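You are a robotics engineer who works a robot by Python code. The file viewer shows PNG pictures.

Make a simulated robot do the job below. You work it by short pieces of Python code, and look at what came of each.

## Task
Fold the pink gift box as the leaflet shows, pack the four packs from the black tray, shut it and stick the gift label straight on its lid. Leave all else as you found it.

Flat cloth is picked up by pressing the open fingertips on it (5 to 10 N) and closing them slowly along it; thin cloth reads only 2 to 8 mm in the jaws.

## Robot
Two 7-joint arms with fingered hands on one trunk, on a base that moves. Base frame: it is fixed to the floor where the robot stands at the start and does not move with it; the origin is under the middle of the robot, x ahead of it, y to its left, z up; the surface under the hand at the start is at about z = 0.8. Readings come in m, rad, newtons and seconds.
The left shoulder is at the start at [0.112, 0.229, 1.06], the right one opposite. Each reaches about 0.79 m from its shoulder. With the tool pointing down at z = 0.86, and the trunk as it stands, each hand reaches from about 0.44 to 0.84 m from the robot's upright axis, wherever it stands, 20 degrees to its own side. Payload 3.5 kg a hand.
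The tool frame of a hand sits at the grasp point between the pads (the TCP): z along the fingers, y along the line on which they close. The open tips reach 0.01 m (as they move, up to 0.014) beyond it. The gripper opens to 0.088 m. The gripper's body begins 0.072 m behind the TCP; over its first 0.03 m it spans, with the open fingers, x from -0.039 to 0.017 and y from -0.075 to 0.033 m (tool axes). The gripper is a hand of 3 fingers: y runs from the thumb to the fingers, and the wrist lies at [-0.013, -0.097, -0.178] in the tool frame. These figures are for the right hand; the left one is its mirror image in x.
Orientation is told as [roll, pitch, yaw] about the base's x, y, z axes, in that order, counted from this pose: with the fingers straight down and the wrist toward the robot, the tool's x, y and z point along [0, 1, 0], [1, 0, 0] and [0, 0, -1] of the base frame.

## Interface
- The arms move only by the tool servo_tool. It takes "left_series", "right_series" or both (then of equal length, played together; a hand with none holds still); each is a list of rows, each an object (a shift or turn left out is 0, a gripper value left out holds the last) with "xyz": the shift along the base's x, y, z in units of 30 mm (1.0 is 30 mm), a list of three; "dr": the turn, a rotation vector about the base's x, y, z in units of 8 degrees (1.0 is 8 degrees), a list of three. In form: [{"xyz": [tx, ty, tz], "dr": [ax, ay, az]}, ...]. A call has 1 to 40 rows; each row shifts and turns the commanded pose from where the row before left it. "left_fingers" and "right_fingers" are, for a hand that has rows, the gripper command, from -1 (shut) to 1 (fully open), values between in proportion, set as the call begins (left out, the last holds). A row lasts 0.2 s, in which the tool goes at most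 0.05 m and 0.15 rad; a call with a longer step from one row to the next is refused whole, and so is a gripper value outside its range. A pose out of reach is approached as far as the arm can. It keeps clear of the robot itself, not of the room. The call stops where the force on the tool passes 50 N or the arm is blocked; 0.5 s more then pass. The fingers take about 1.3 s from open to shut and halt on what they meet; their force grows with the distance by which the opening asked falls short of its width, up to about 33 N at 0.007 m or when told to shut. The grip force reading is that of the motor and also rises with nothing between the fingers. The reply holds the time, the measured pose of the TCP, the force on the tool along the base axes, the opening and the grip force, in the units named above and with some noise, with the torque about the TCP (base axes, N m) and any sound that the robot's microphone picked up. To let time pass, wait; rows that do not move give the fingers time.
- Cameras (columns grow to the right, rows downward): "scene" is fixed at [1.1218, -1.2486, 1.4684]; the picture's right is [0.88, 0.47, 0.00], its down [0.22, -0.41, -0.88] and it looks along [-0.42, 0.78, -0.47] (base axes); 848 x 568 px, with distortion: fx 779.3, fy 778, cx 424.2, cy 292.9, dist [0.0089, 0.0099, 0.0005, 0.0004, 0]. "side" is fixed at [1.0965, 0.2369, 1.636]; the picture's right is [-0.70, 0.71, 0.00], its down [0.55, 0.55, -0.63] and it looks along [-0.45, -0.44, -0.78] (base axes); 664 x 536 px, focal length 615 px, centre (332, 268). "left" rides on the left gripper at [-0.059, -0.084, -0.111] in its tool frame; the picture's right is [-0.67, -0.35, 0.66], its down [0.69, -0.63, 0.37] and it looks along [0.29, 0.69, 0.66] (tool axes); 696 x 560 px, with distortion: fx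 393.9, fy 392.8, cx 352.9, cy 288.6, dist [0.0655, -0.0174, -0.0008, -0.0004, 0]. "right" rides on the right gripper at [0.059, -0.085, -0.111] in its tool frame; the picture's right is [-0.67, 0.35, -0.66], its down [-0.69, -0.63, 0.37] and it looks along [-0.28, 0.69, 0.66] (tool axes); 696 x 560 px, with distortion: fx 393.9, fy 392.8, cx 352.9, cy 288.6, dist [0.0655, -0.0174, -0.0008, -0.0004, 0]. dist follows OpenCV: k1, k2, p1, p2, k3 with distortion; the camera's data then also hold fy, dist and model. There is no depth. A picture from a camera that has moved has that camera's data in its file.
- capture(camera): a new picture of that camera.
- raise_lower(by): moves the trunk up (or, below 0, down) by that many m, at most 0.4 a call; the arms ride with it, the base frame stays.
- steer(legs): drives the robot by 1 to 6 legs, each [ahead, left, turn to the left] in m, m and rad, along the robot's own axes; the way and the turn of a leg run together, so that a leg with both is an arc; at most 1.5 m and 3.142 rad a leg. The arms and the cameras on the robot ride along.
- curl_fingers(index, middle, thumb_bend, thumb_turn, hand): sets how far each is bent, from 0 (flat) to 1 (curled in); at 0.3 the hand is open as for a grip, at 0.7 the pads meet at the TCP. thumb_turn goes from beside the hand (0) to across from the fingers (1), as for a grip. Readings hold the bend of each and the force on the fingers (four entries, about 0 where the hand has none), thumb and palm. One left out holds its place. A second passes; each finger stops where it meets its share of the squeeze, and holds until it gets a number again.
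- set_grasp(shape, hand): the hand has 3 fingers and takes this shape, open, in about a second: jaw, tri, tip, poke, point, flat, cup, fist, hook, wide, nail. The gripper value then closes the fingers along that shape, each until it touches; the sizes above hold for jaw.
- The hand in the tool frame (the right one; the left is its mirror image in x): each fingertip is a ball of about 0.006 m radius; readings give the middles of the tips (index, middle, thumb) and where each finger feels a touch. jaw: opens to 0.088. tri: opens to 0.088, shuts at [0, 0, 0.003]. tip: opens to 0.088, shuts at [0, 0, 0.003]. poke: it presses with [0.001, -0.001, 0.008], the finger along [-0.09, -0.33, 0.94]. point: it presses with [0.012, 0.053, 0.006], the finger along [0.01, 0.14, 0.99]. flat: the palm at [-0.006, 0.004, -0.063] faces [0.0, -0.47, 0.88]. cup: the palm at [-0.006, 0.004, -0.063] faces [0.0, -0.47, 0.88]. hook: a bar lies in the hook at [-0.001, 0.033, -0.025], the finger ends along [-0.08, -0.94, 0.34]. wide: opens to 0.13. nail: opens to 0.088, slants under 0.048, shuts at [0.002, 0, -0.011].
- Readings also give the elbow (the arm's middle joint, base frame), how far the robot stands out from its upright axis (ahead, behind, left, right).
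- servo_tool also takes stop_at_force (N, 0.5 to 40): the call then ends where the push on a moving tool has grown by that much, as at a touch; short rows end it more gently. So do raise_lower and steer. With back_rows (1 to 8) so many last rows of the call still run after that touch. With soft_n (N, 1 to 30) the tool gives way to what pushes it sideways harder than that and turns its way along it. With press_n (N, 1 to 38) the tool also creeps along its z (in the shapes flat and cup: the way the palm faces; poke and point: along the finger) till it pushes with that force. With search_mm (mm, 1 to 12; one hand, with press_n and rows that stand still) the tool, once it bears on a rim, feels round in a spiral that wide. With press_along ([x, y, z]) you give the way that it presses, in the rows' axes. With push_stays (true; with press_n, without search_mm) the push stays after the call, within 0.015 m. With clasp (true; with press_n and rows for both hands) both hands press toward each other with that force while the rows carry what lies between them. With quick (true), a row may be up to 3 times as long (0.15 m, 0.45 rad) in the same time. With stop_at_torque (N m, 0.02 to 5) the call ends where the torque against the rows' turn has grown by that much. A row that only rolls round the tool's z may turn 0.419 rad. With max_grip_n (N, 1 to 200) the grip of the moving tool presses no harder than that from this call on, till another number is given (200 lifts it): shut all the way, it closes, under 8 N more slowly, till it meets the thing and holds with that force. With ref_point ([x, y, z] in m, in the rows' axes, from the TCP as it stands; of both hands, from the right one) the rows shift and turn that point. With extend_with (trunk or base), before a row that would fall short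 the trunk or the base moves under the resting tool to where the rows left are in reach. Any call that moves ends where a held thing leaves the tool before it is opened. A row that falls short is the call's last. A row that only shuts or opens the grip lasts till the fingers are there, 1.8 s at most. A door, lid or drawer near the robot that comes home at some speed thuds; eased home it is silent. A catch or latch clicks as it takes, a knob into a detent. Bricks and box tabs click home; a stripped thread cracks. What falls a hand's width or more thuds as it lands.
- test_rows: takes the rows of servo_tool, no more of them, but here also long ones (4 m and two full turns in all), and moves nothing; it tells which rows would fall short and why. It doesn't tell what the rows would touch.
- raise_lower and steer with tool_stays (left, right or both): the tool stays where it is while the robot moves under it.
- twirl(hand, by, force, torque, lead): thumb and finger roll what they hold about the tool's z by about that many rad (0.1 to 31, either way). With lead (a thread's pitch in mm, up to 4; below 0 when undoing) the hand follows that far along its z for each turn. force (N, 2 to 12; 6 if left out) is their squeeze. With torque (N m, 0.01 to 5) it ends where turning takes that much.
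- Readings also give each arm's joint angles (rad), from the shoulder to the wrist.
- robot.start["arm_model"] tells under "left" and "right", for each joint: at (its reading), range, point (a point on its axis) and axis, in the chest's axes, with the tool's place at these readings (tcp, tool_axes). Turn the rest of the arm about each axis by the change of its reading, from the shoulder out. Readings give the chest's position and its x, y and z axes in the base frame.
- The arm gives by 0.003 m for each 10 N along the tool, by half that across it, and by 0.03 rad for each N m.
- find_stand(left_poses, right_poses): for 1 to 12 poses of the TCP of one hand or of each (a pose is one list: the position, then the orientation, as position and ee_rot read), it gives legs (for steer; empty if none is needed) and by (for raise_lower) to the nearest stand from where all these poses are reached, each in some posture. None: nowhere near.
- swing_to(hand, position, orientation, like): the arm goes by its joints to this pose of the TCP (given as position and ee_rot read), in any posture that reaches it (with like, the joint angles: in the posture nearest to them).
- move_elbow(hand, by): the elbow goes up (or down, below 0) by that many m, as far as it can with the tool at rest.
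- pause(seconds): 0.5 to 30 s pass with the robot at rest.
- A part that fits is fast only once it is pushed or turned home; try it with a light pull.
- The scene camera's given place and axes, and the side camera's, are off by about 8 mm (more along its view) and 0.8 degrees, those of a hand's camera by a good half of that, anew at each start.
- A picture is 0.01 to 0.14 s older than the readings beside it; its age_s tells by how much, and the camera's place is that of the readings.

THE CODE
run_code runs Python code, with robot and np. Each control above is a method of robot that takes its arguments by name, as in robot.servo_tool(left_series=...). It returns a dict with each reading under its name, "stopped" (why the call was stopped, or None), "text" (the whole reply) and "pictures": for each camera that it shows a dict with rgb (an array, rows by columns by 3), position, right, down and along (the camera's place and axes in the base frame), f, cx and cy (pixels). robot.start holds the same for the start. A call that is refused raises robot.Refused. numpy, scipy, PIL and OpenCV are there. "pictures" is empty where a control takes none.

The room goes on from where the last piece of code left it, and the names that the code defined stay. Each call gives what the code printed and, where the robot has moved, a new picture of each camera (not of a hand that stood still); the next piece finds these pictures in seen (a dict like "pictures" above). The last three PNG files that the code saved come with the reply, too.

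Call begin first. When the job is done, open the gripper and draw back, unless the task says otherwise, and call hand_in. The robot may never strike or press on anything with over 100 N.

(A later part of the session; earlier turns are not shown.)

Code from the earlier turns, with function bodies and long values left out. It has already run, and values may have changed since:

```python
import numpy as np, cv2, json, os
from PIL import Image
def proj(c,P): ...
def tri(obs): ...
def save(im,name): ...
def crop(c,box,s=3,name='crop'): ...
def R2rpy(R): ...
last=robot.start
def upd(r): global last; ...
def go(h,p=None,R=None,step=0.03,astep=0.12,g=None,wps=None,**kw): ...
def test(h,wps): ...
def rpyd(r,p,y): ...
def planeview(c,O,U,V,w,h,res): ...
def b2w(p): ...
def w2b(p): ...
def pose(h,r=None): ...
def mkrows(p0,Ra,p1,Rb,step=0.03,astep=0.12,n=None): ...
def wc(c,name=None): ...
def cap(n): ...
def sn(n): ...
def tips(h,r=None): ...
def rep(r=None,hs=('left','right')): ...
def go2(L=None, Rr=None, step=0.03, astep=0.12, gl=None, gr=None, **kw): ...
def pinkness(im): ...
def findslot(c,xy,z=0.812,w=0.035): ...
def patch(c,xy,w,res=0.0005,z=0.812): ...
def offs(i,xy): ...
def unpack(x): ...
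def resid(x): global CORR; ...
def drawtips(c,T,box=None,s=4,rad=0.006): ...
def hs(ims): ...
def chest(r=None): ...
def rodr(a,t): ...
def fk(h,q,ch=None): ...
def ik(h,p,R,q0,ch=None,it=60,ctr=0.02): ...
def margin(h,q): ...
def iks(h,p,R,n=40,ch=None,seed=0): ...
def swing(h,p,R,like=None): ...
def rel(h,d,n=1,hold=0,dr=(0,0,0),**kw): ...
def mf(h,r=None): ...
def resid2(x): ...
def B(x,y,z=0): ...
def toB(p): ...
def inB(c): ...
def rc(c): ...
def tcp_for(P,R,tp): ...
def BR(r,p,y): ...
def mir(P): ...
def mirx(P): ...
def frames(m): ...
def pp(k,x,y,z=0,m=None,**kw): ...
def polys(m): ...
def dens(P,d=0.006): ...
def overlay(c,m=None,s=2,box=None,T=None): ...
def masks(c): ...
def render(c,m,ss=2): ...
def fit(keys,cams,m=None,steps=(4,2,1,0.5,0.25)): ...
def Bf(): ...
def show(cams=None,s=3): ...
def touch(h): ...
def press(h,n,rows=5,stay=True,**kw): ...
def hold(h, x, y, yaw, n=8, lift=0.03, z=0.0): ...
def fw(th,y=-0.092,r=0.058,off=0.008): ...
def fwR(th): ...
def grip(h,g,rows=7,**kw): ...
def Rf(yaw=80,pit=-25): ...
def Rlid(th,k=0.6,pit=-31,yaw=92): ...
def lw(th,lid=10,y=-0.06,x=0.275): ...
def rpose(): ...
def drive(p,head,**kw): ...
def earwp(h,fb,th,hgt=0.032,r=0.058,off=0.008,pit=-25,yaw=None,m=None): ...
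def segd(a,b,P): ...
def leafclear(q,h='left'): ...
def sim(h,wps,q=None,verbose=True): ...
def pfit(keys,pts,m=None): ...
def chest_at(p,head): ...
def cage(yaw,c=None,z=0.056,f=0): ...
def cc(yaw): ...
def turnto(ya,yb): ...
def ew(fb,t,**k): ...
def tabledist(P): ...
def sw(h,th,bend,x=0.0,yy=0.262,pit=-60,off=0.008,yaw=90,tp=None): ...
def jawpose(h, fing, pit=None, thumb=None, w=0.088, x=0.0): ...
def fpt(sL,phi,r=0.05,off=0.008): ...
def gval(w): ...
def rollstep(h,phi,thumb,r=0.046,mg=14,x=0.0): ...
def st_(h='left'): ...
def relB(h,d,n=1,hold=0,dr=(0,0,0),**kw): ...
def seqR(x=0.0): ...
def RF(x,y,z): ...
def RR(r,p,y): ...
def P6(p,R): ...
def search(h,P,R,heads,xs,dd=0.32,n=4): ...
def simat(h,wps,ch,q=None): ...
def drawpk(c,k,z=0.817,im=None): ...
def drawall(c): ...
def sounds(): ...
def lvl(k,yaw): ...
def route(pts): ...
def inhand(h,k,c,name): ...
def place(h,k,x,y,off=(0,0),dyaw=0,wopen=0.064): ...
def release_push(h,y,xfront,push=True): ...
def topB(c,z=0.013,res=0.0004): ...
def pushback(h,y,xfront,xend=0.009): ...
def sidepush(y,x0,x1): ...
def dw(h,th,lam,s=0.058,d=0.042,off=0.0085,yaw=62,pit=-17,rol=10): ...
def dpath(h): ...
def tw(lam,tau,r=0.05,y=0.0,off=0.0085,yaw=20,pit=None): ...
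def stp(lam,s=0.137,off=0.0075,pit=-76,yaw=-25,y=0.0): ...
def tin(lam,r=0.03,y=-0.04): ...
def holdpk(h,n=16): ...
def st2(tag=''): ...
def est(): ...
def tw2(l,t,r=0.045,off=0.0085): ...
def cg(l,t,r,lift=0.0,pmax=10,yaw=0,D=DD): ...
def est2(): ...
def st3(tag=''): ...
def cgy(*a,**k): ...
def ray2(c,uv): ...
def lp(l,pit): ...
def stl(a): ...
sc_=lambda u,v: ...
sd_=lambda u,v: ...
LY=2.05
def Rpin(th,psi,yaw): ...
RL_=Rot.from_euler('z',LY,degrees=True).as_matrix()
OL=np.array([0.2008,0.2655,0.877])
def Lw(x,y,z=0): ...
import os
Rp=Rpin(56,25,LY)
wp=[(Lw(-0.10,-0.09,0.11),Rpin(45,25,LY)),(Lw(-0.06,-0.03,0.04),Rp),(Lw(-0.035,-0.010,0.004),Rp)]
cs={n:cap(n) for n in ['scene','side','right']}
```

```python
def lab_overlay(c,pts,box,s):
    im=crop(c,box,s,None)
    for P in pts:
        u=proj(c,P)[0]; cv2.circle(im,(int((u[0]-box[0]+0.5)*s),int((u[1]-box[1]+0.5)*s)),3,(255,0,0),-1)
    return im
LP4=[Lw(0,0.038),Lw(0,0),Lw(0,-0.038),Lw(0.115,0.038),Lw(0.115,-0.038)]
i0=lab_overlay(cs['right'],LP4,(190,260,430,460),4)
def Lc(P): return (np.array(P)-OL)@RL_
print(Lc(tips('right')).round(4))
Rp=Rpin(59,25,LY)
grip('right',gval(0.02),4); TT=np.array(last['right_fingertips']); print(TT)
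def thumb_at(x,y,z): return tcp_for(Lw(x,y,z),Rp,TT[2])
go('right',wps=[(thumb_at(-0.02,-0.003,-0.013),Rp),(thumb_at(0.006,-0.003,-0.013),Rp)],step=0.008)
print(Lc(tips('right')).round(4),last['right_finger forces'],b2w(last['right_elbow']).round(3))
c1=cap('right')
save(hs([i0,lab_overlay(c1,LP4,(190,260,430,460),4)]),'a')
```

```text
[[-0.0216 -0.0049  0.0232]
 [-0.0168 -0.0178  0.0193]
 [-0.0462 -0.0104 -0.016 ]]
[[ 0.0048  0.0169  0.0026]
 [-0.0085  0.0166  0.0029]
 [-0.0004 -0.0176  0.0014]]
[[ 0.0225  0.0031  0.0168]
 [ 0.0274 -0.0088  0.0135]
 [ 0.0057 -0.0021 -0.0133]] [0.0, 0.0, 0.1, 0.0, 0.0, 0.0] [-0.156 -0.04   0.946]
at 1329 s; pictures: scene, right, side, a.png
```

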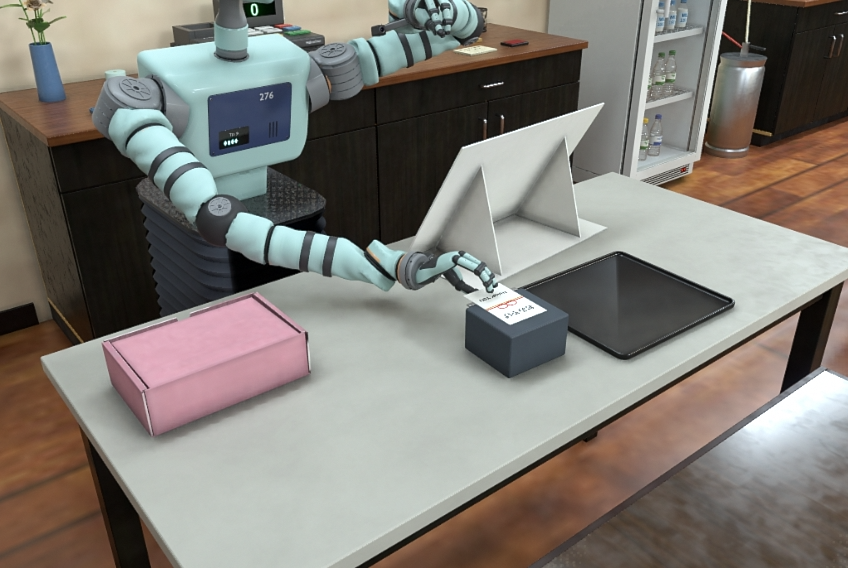

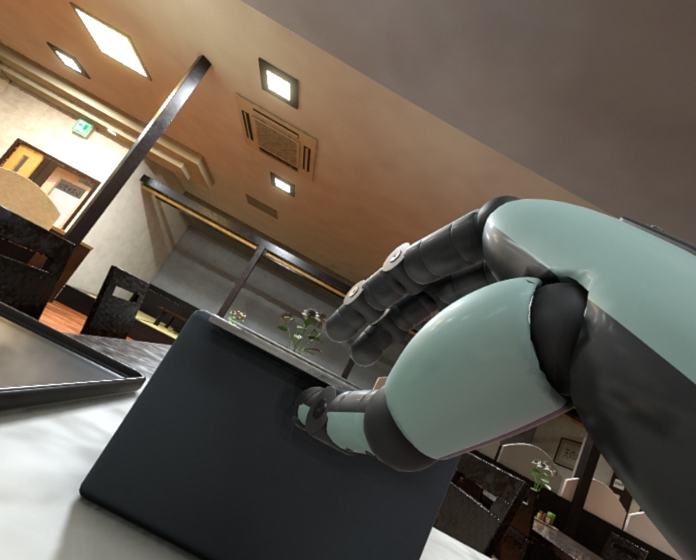

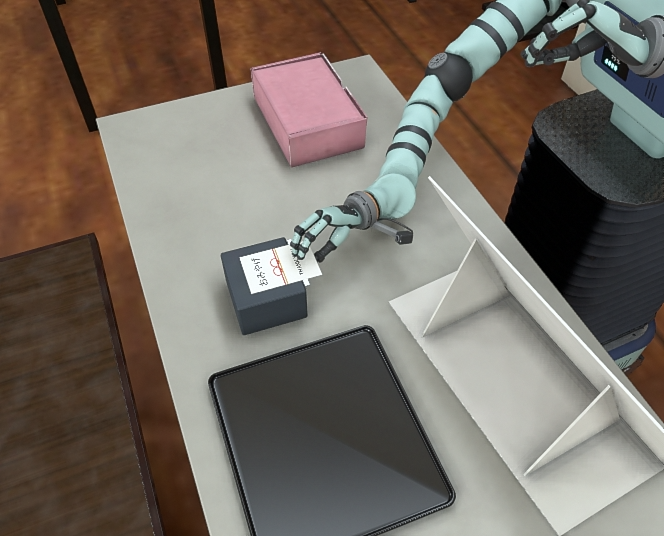

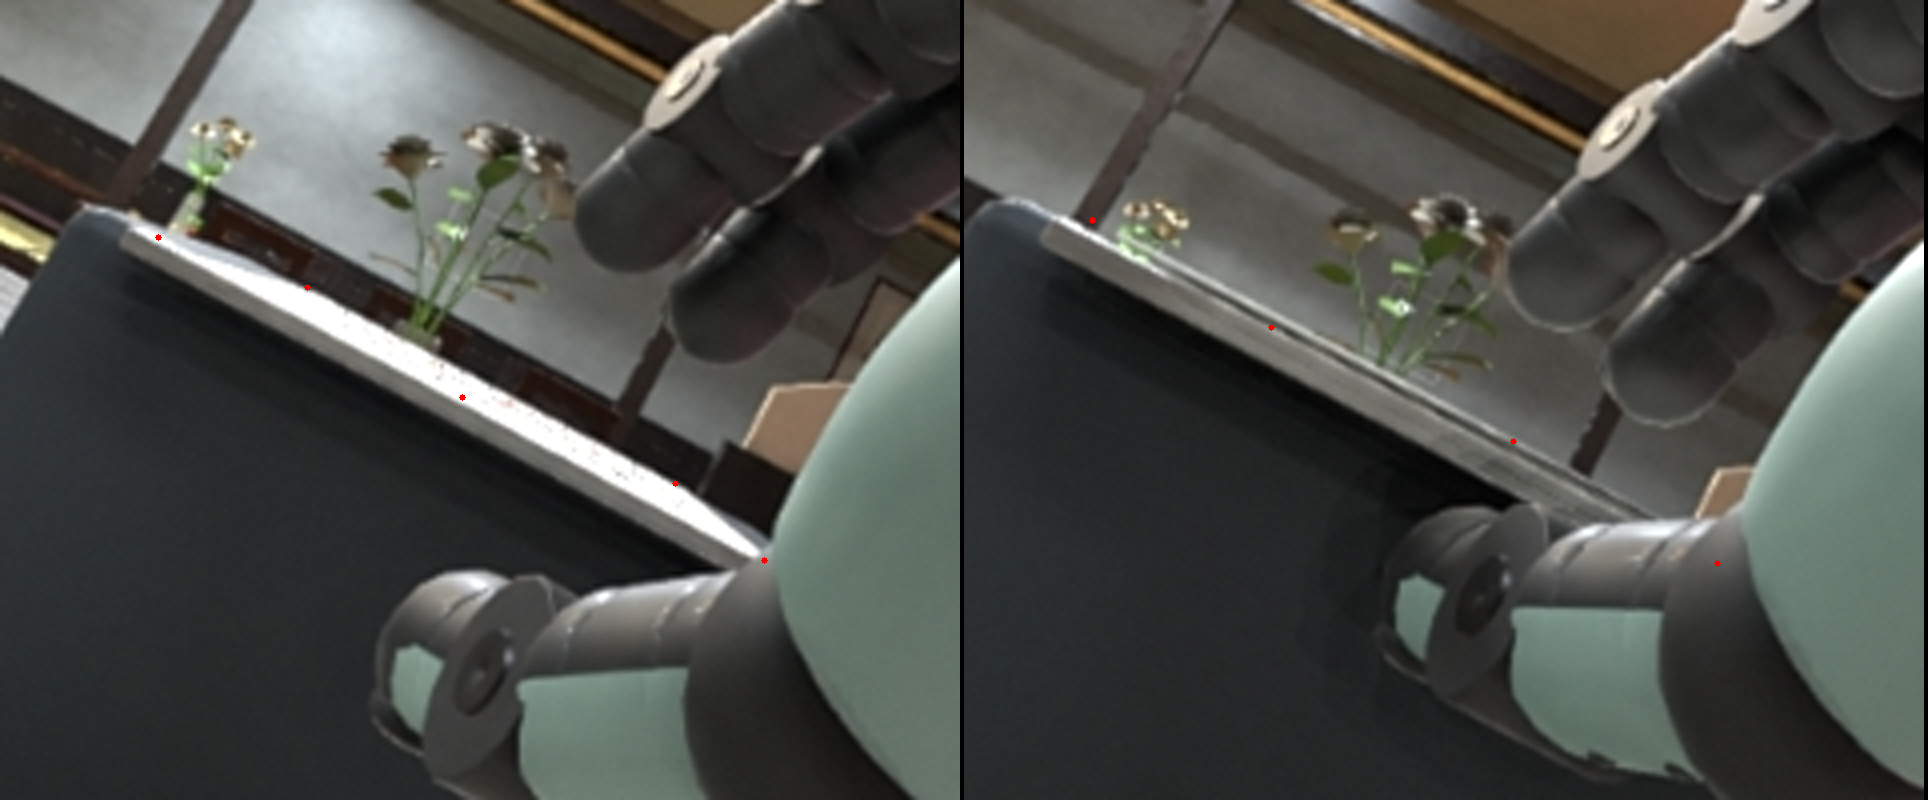

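```python
ims=[]
for z in (-0.0095,-0.007,-0.0045,-0.002,0.001):
    r=go('right',thumb_at(0.009,-0.003,z),Rp,step=0.002); rel('right',(0,0,0),hold=2)
    print(z,Lc(tips('right'))[2].round(4),last['right_finger forces'],mf('right').round(1),r['stopped'],sounds())
    ims.append(crop(cap('right'),(190,260,430,460),2,None))
    if last['right_finger forces'][4]>4: break
cs={n:cap(n) for n in ['scene','side','right']}
save(hs(ims[-4:]),'b')
save(hs([crop(cs['scene'],(420,240,590,390),5,None),crop(cs['side'],(200,200,380,345),5,None)]),'a')
```

```text
-0.0095 [ 0.009  -0.0035 -0.0104] [0.1, 0.1, 0.0, 0.0, 0.0, 0.0] [ 0.2  0.  -0.2] None []
-0.007 [ 0.0111 -0.002  -0.0074] [0.0, 0.0, 0.1, 0.0, 0.1, 0.0] [0.2 0.3 0. ] None []
-0.0045 [ 0.0111 -0.0044 -0.0028] [0.0, 0.1, 0.1, 0.1, 0.1, 0.0] [0.4 0.1 0. ] None []
-0.002 [ 0.0108 -0.002  -0.0057] [0.1, 0.0, 0.0, 0.0, 0.0, 0.1] [0.2 0.1 0. ] None []
0.001 [ 0.0095 -0.0024  0.0006] [0.1, 0.0, 0.0, 0.1, 0.0, 0.0] [ 0.1 -0.2 -0.1] None []
at 1338 s; pictures: scene, right, side, b.png, a.png
```

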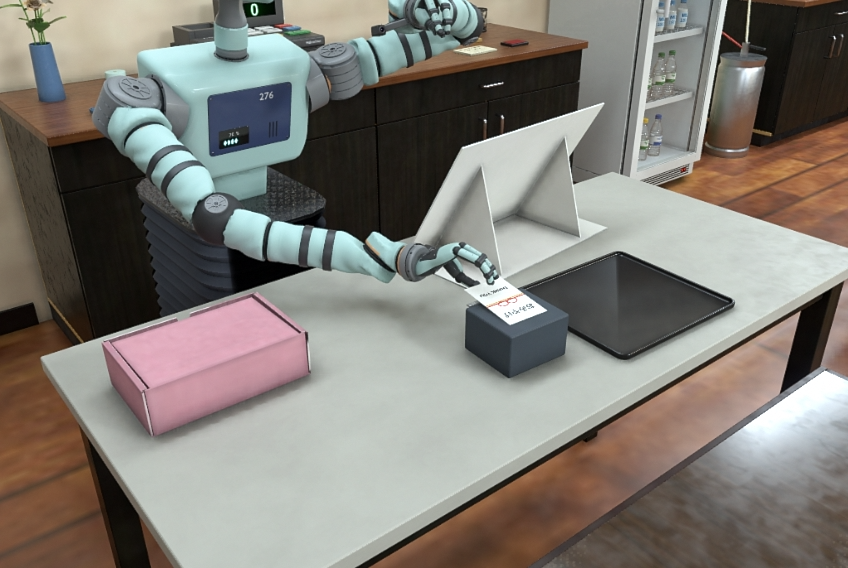

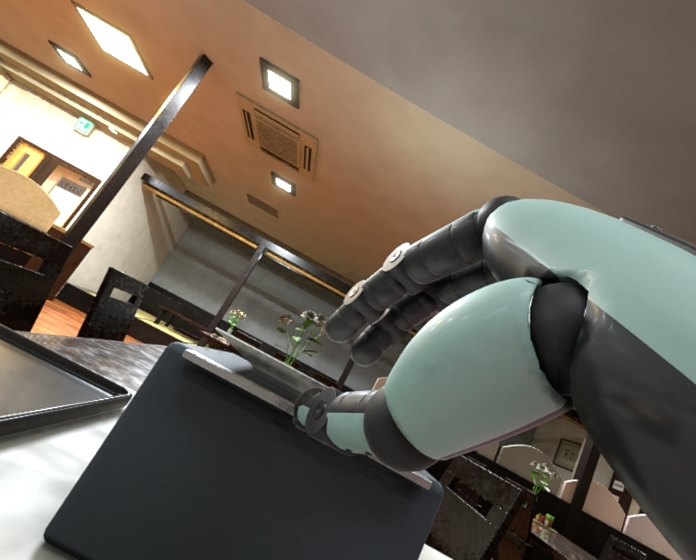

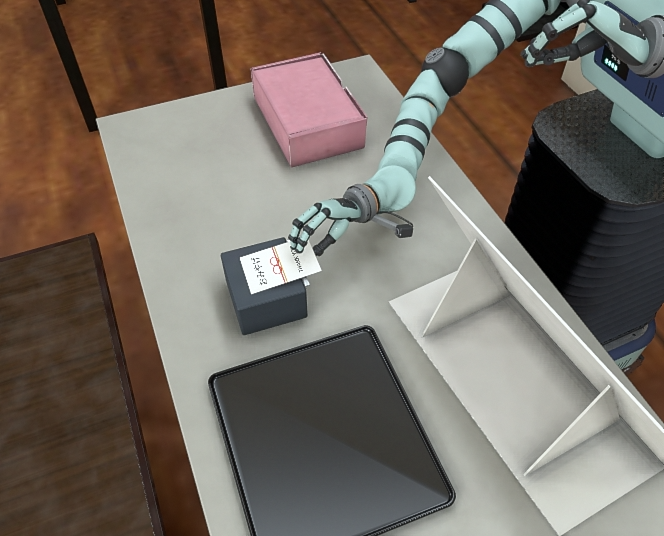

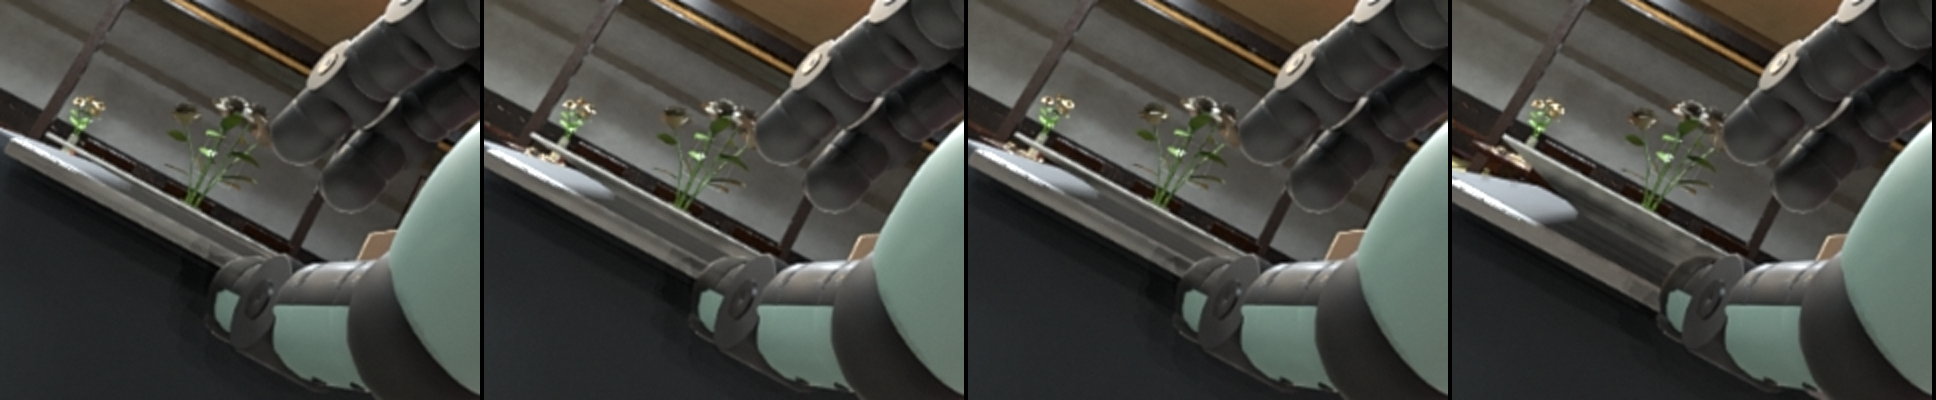

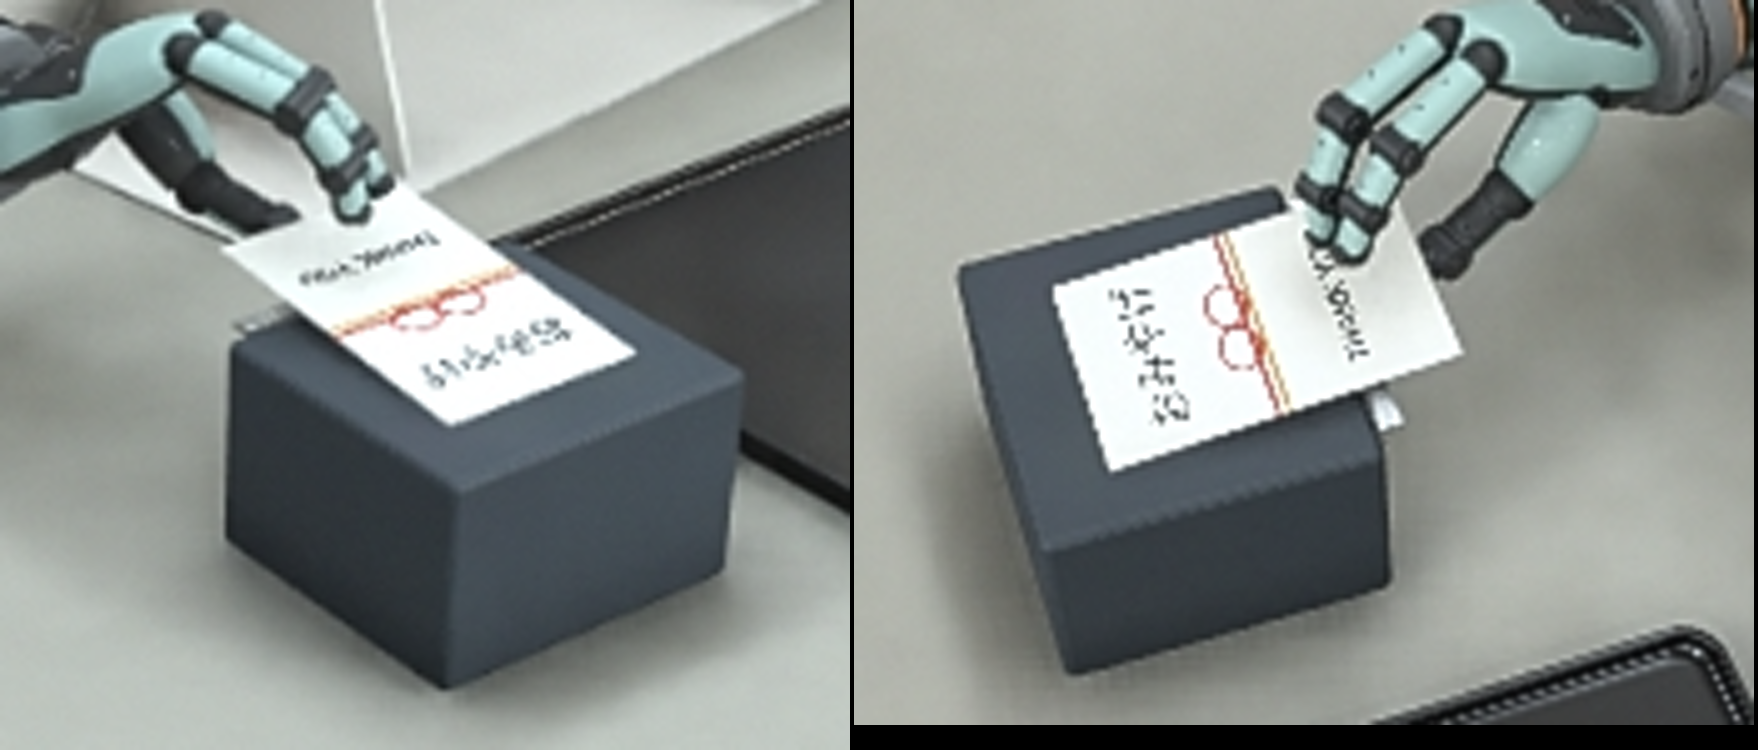

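```python
sc2=lambda u,v:(420+(u+0.5)/5-0.5,240+(v+0.5)/5-0.5)
sd2=lambda u,v:(200+(u-854+0.5)/5-0.5,200+(v+0.5)/5-0.5)
for k,a,b in [('BR',(448,426),(1053,284)),('BL',(636,352),(1111,472)),('oR',(335,337),(1220,235)),('oL',(520,270),(1284,411)),('FL',(400,182),(1463,351))]:
    X,e=tri([(cs['scene'],sc2(*a)),(cs['side'],sd2(*b))]); print(k,Lc(X).round(4),e)
def th_arc(deg,d=0.102):
    a=np.radians(deg); return thumb_at(0.115-d*np.cos(a)-0.007*np.sin(a),-0.001,d*np.sin(a)-0.007*np.cos(a))
r=go('right',wps=[(th_arc(10,0.104),Rp),(th_arc(17,0.103),Rp),(th_arc(24),Rp)],step=0.004); rel('right',(0,0,0),hold=2)
print(Lc(tips('right')).round(4),last['right_finger forces'],r['stopped'],last['right_joint angles'])
cs={n:cap(n) for n in ['scene','side','right']}
save(hs([crop(cs['scene'],(420,220,590,370),5,None),crop(cs['side'],(200,190,380,335),5,None)]),'a')
```

```text
BR [ 0.1149 -0.0386  0.    ] [0.4, 0.4]
BL [ 0.1148  0.0392 -0.0003] [0.2, 0.2]
oR [ 0.0591 -0.0372  0.0049] [0.3, 0.3]
oL [0.0596 0.0387 0.0053] [0.3, 0.3]
FL [0.0006 0.0385 0.012 ] [0.2, 0.2]
[[ 0.0354  0.0036  0.066 ]
 [ 0.0404 -0.0083  0.0627]
 [ 0.0205 -0.001   0.0351]] [0.0, 0.1, 0.0, 0.0, 0.0, 0.1] None [1.342, 0.216, -0.977, 0.846, -0.763, -0.702, 2.361]
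at 1341 s; pictures: scene, right, side, a.png
```

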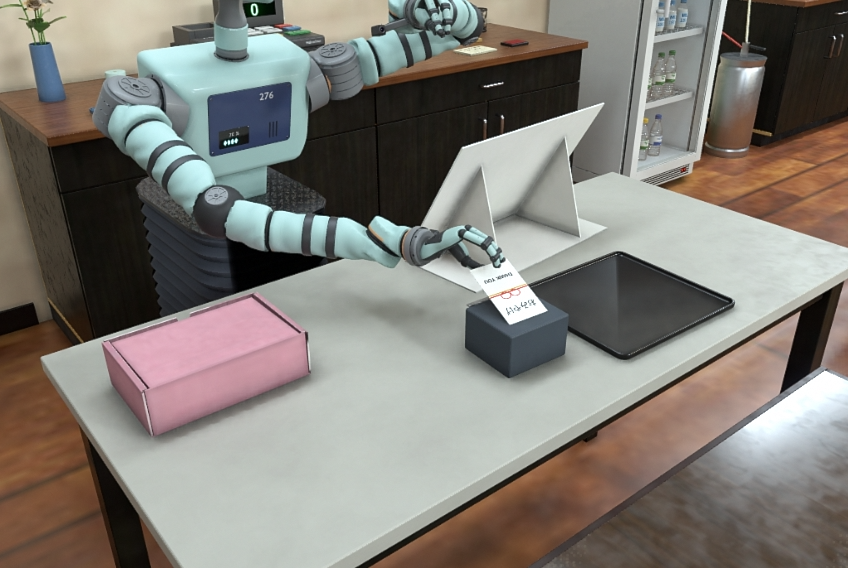

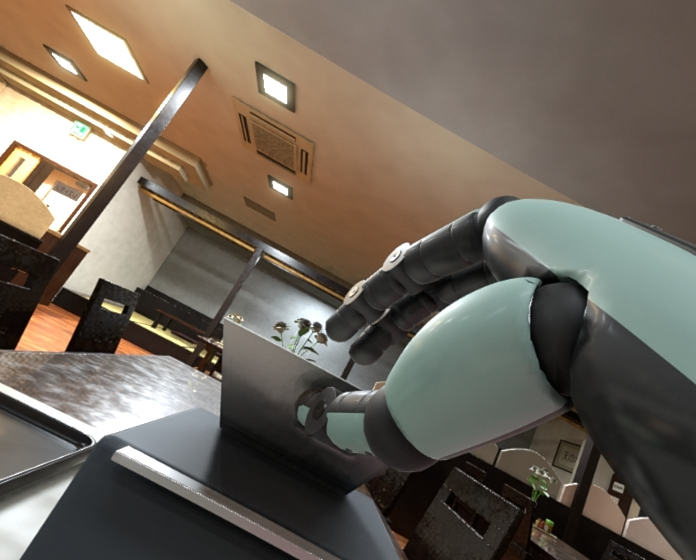

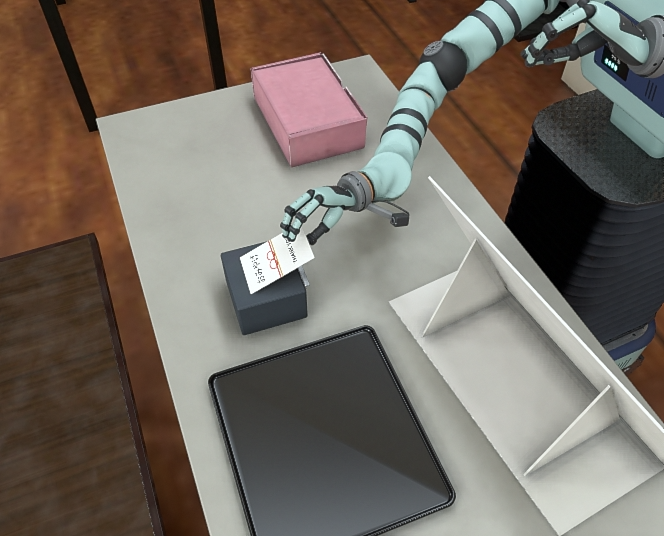

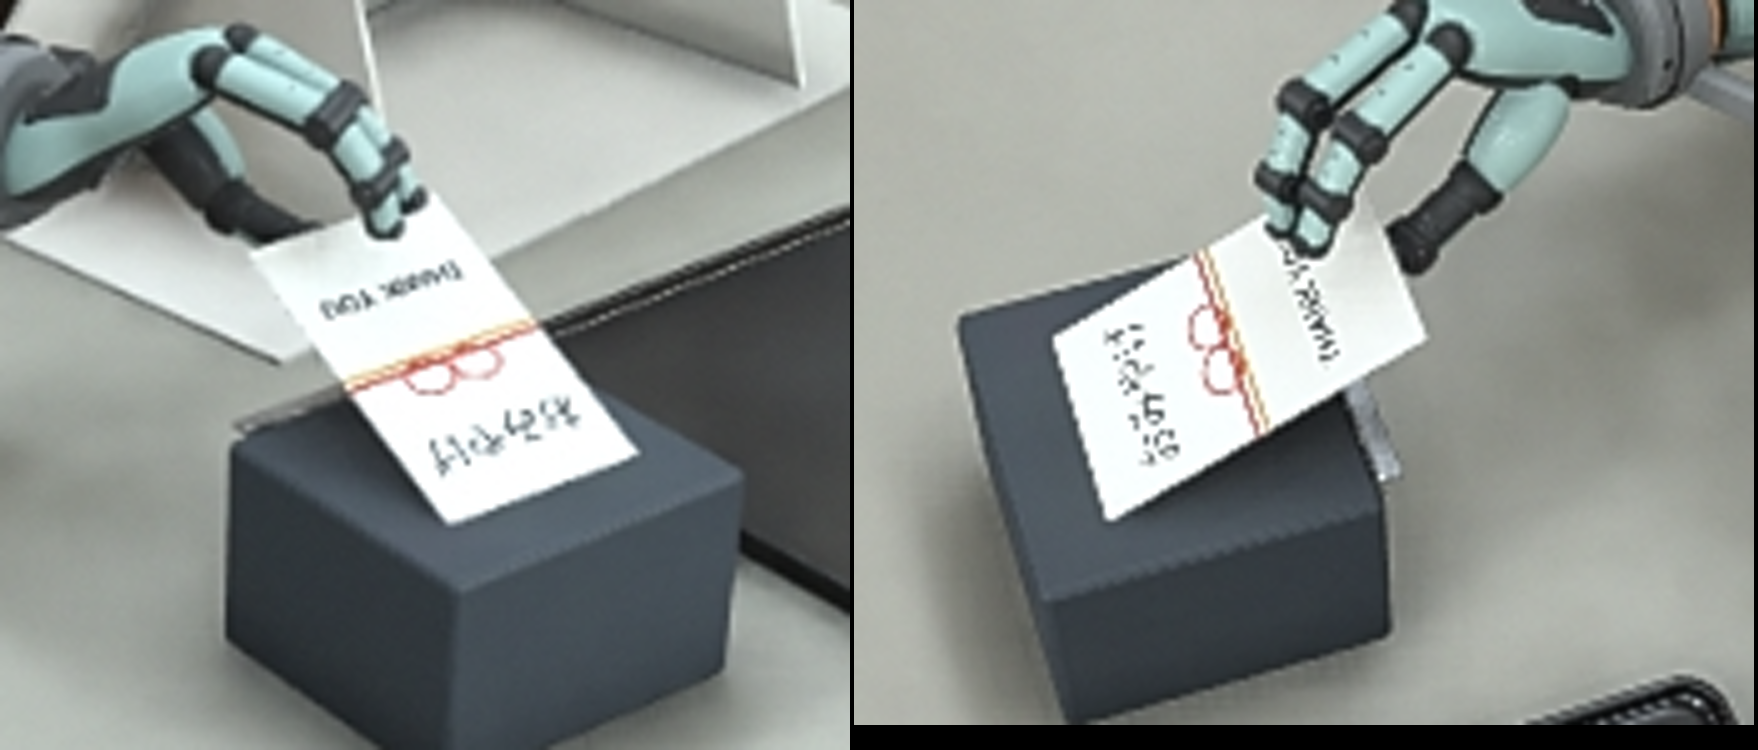

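```python
grip('right',gval(0.008),5,max_grip_n=5); print(last['right_fingertips'],last['right_finger forces'])
grip('right',-1,9,max_grip_n=5); print(last['right_fingertips'],last['right_finger forces'],last['right_gripper_width'],last['right_gripper_force'],last.get('right_touch'),last['stopped'],sounds())
cs={n:cap(n) for n in ['scene','side','right']}
save(hs([crop(cs['scene'],(420,220,590,370),5,None),crop(cs['side'],(200,190,380,335),5,None)]),'a')
save(crop(cs['right'],(190,260,450,520),4,None),'b')
```

```text
[[0.0045, 0.0095, 0.0054], [-0.0094, 0.0104, 0.0031], [-0.0006, -0.01, 0.0039]] [0.1, 0.1, 0.1, 0.0, 0.0, 0.1]
[[0.0048, 0.0037, 0.0042], [-0.0095, 0.0057, 0.0032], [0.001, -0.0046, 0.0033]] [3.4, 1.5, 0.0, 0.0, 4.8, 0.0] 0.0 4.7 [[0.0054, -0.0004, 0.0028], [-0.0101, 0.0002, 0.0028], [-0.0004, 0.0004, 0.0027]] None []
at 1345 s; pictures: scene, right, side, a.png, b.png
```

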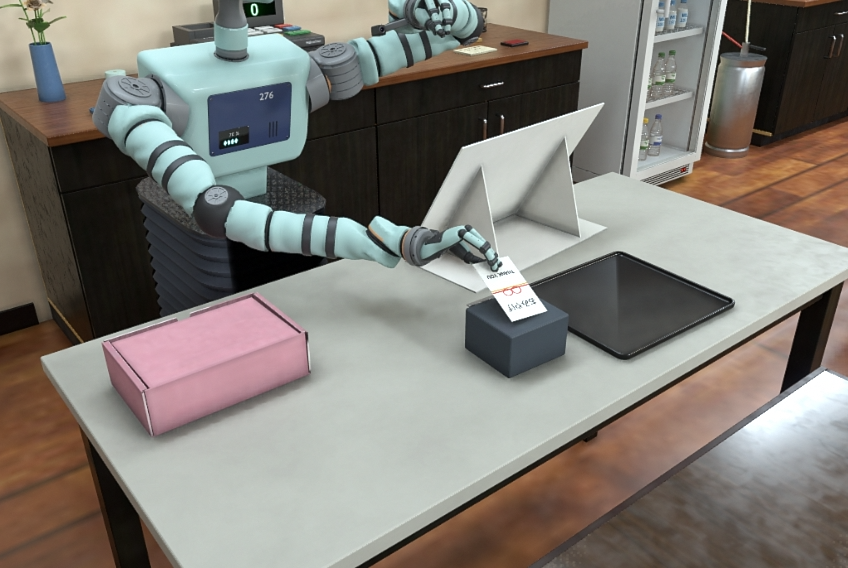

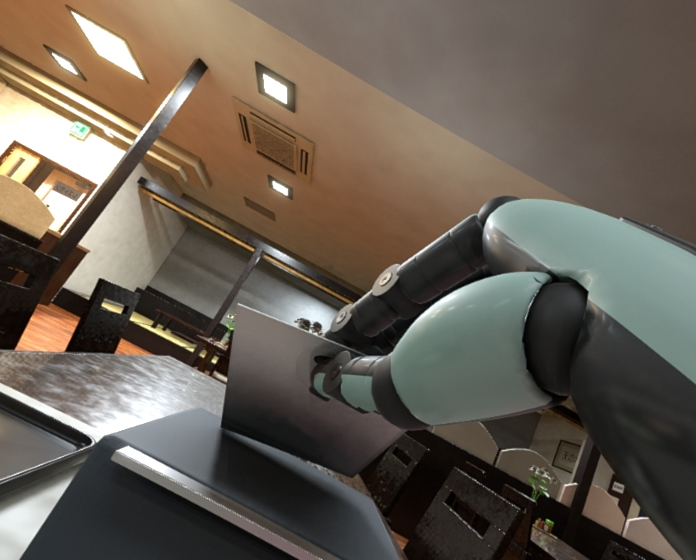

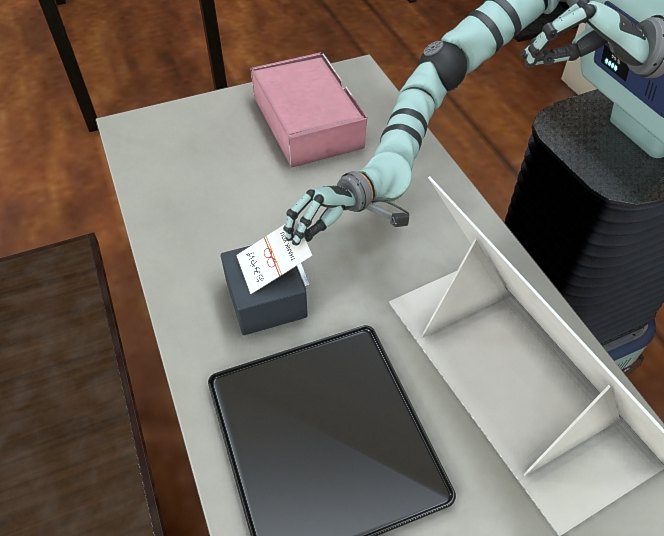

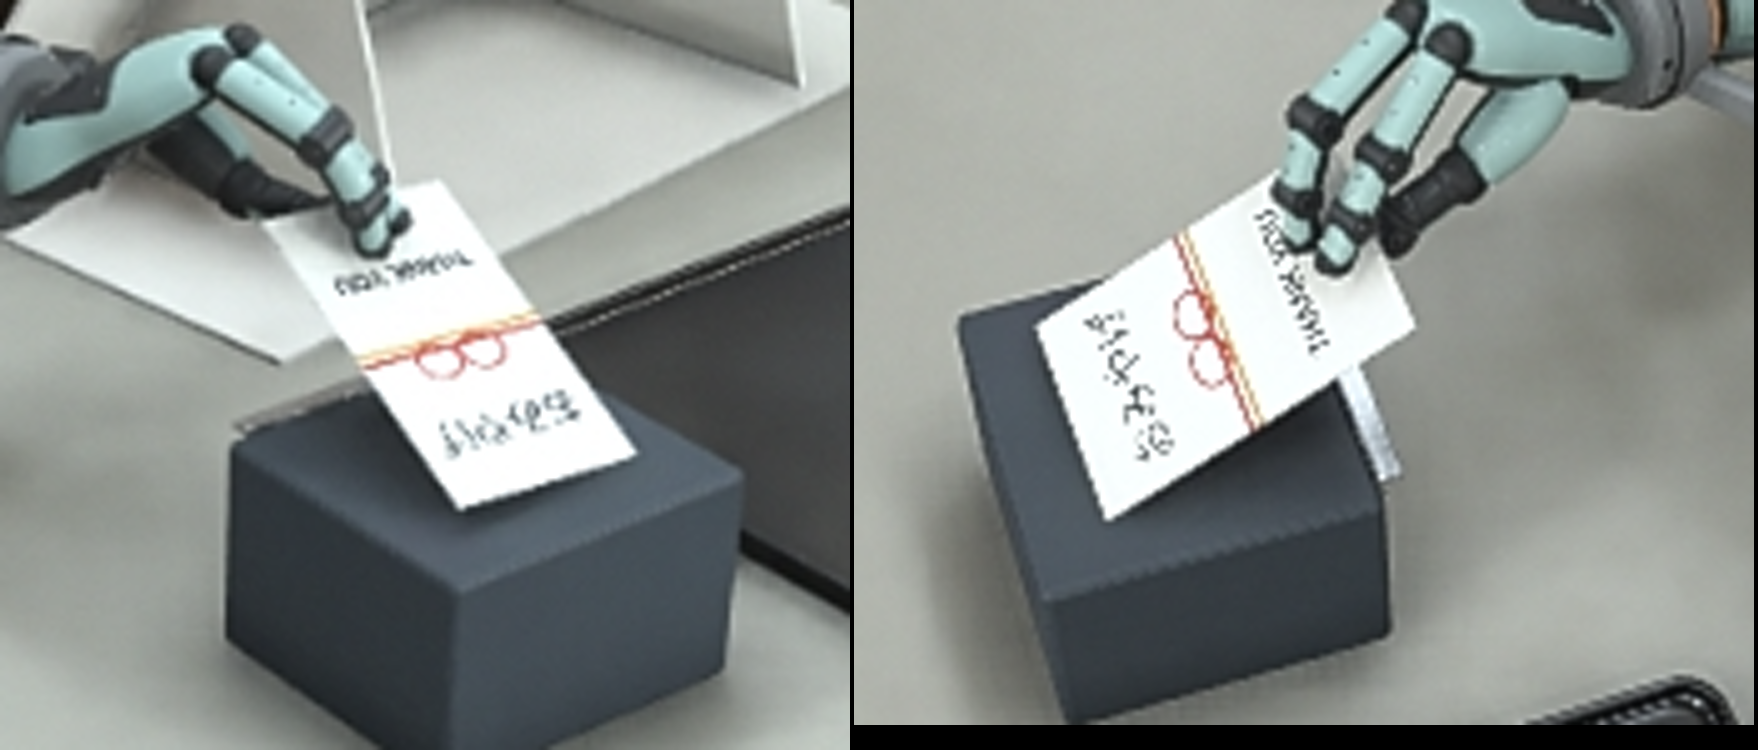

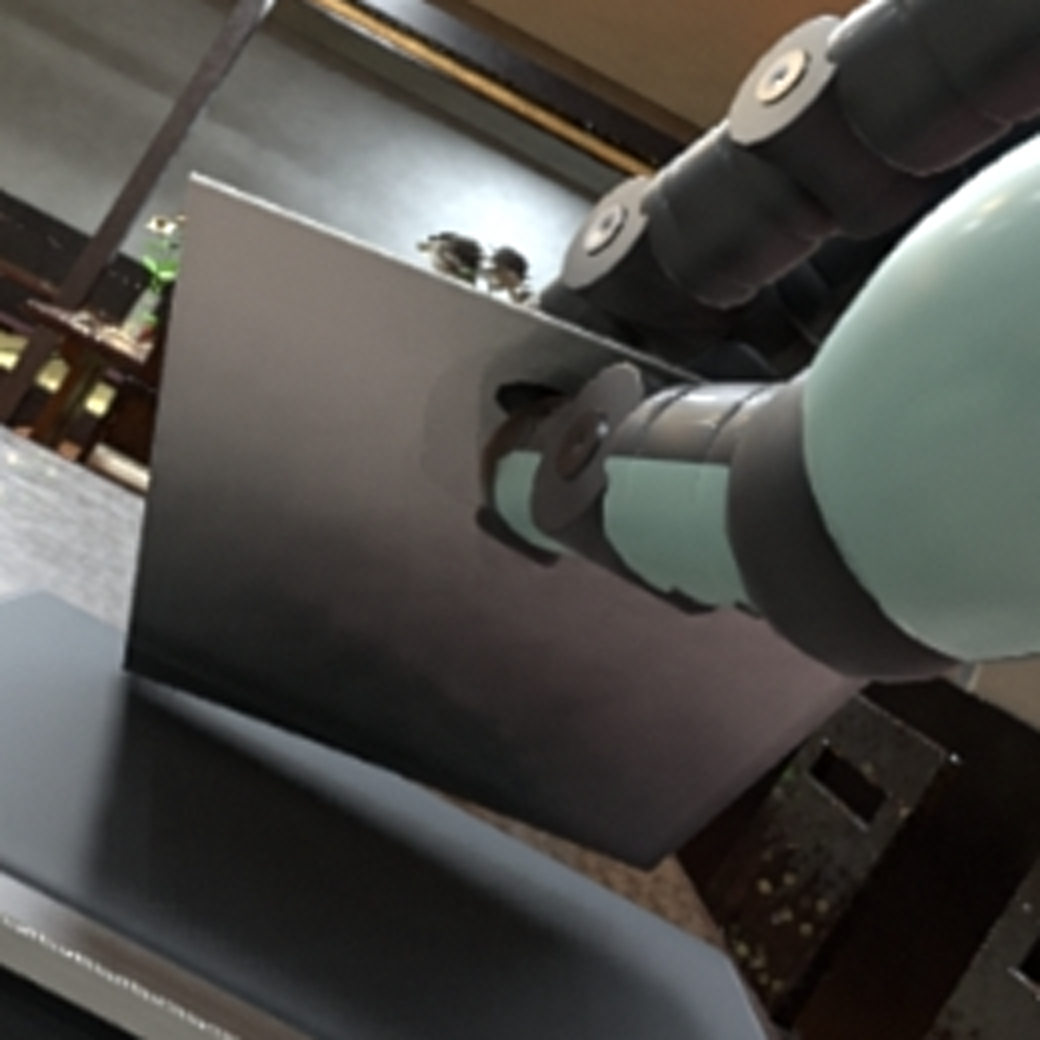

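```python
r=rel('right',(0,0,0.02),n=4); print(last['right_finger forces'],r['stopped'])
r=rel('right',(-0.01,-0.03,0.04),n=6); print(last['right_finger forces'],r['stopped'],last.get('right_touch'))
upd(robot.pause(seconds=1))
cs={n:cap(n) for n in ['scene','side','right']}
save(hs([crop(cs['scene'],(400,190,570,340),5,None),crop(cs['side'],(180,160,360,305),5,None)]),'a')
save(crop(cs['right'],(190,260,450,520),4,None),'b')
```

```text
[3.4, 1.5, 0.1, 0.0, 4.8, 0.0] None
[3.4, 1.3, 0.1, 0.1, 4.8, 0.0] None [[0.0048, -0.0004, 0.0021], [-0.0093, 0.0018, 0.0025], [-0.0002, -0.0001, 0.0034]]
at 1349 s; pictures: scene, right, side, a.png, b.png
```

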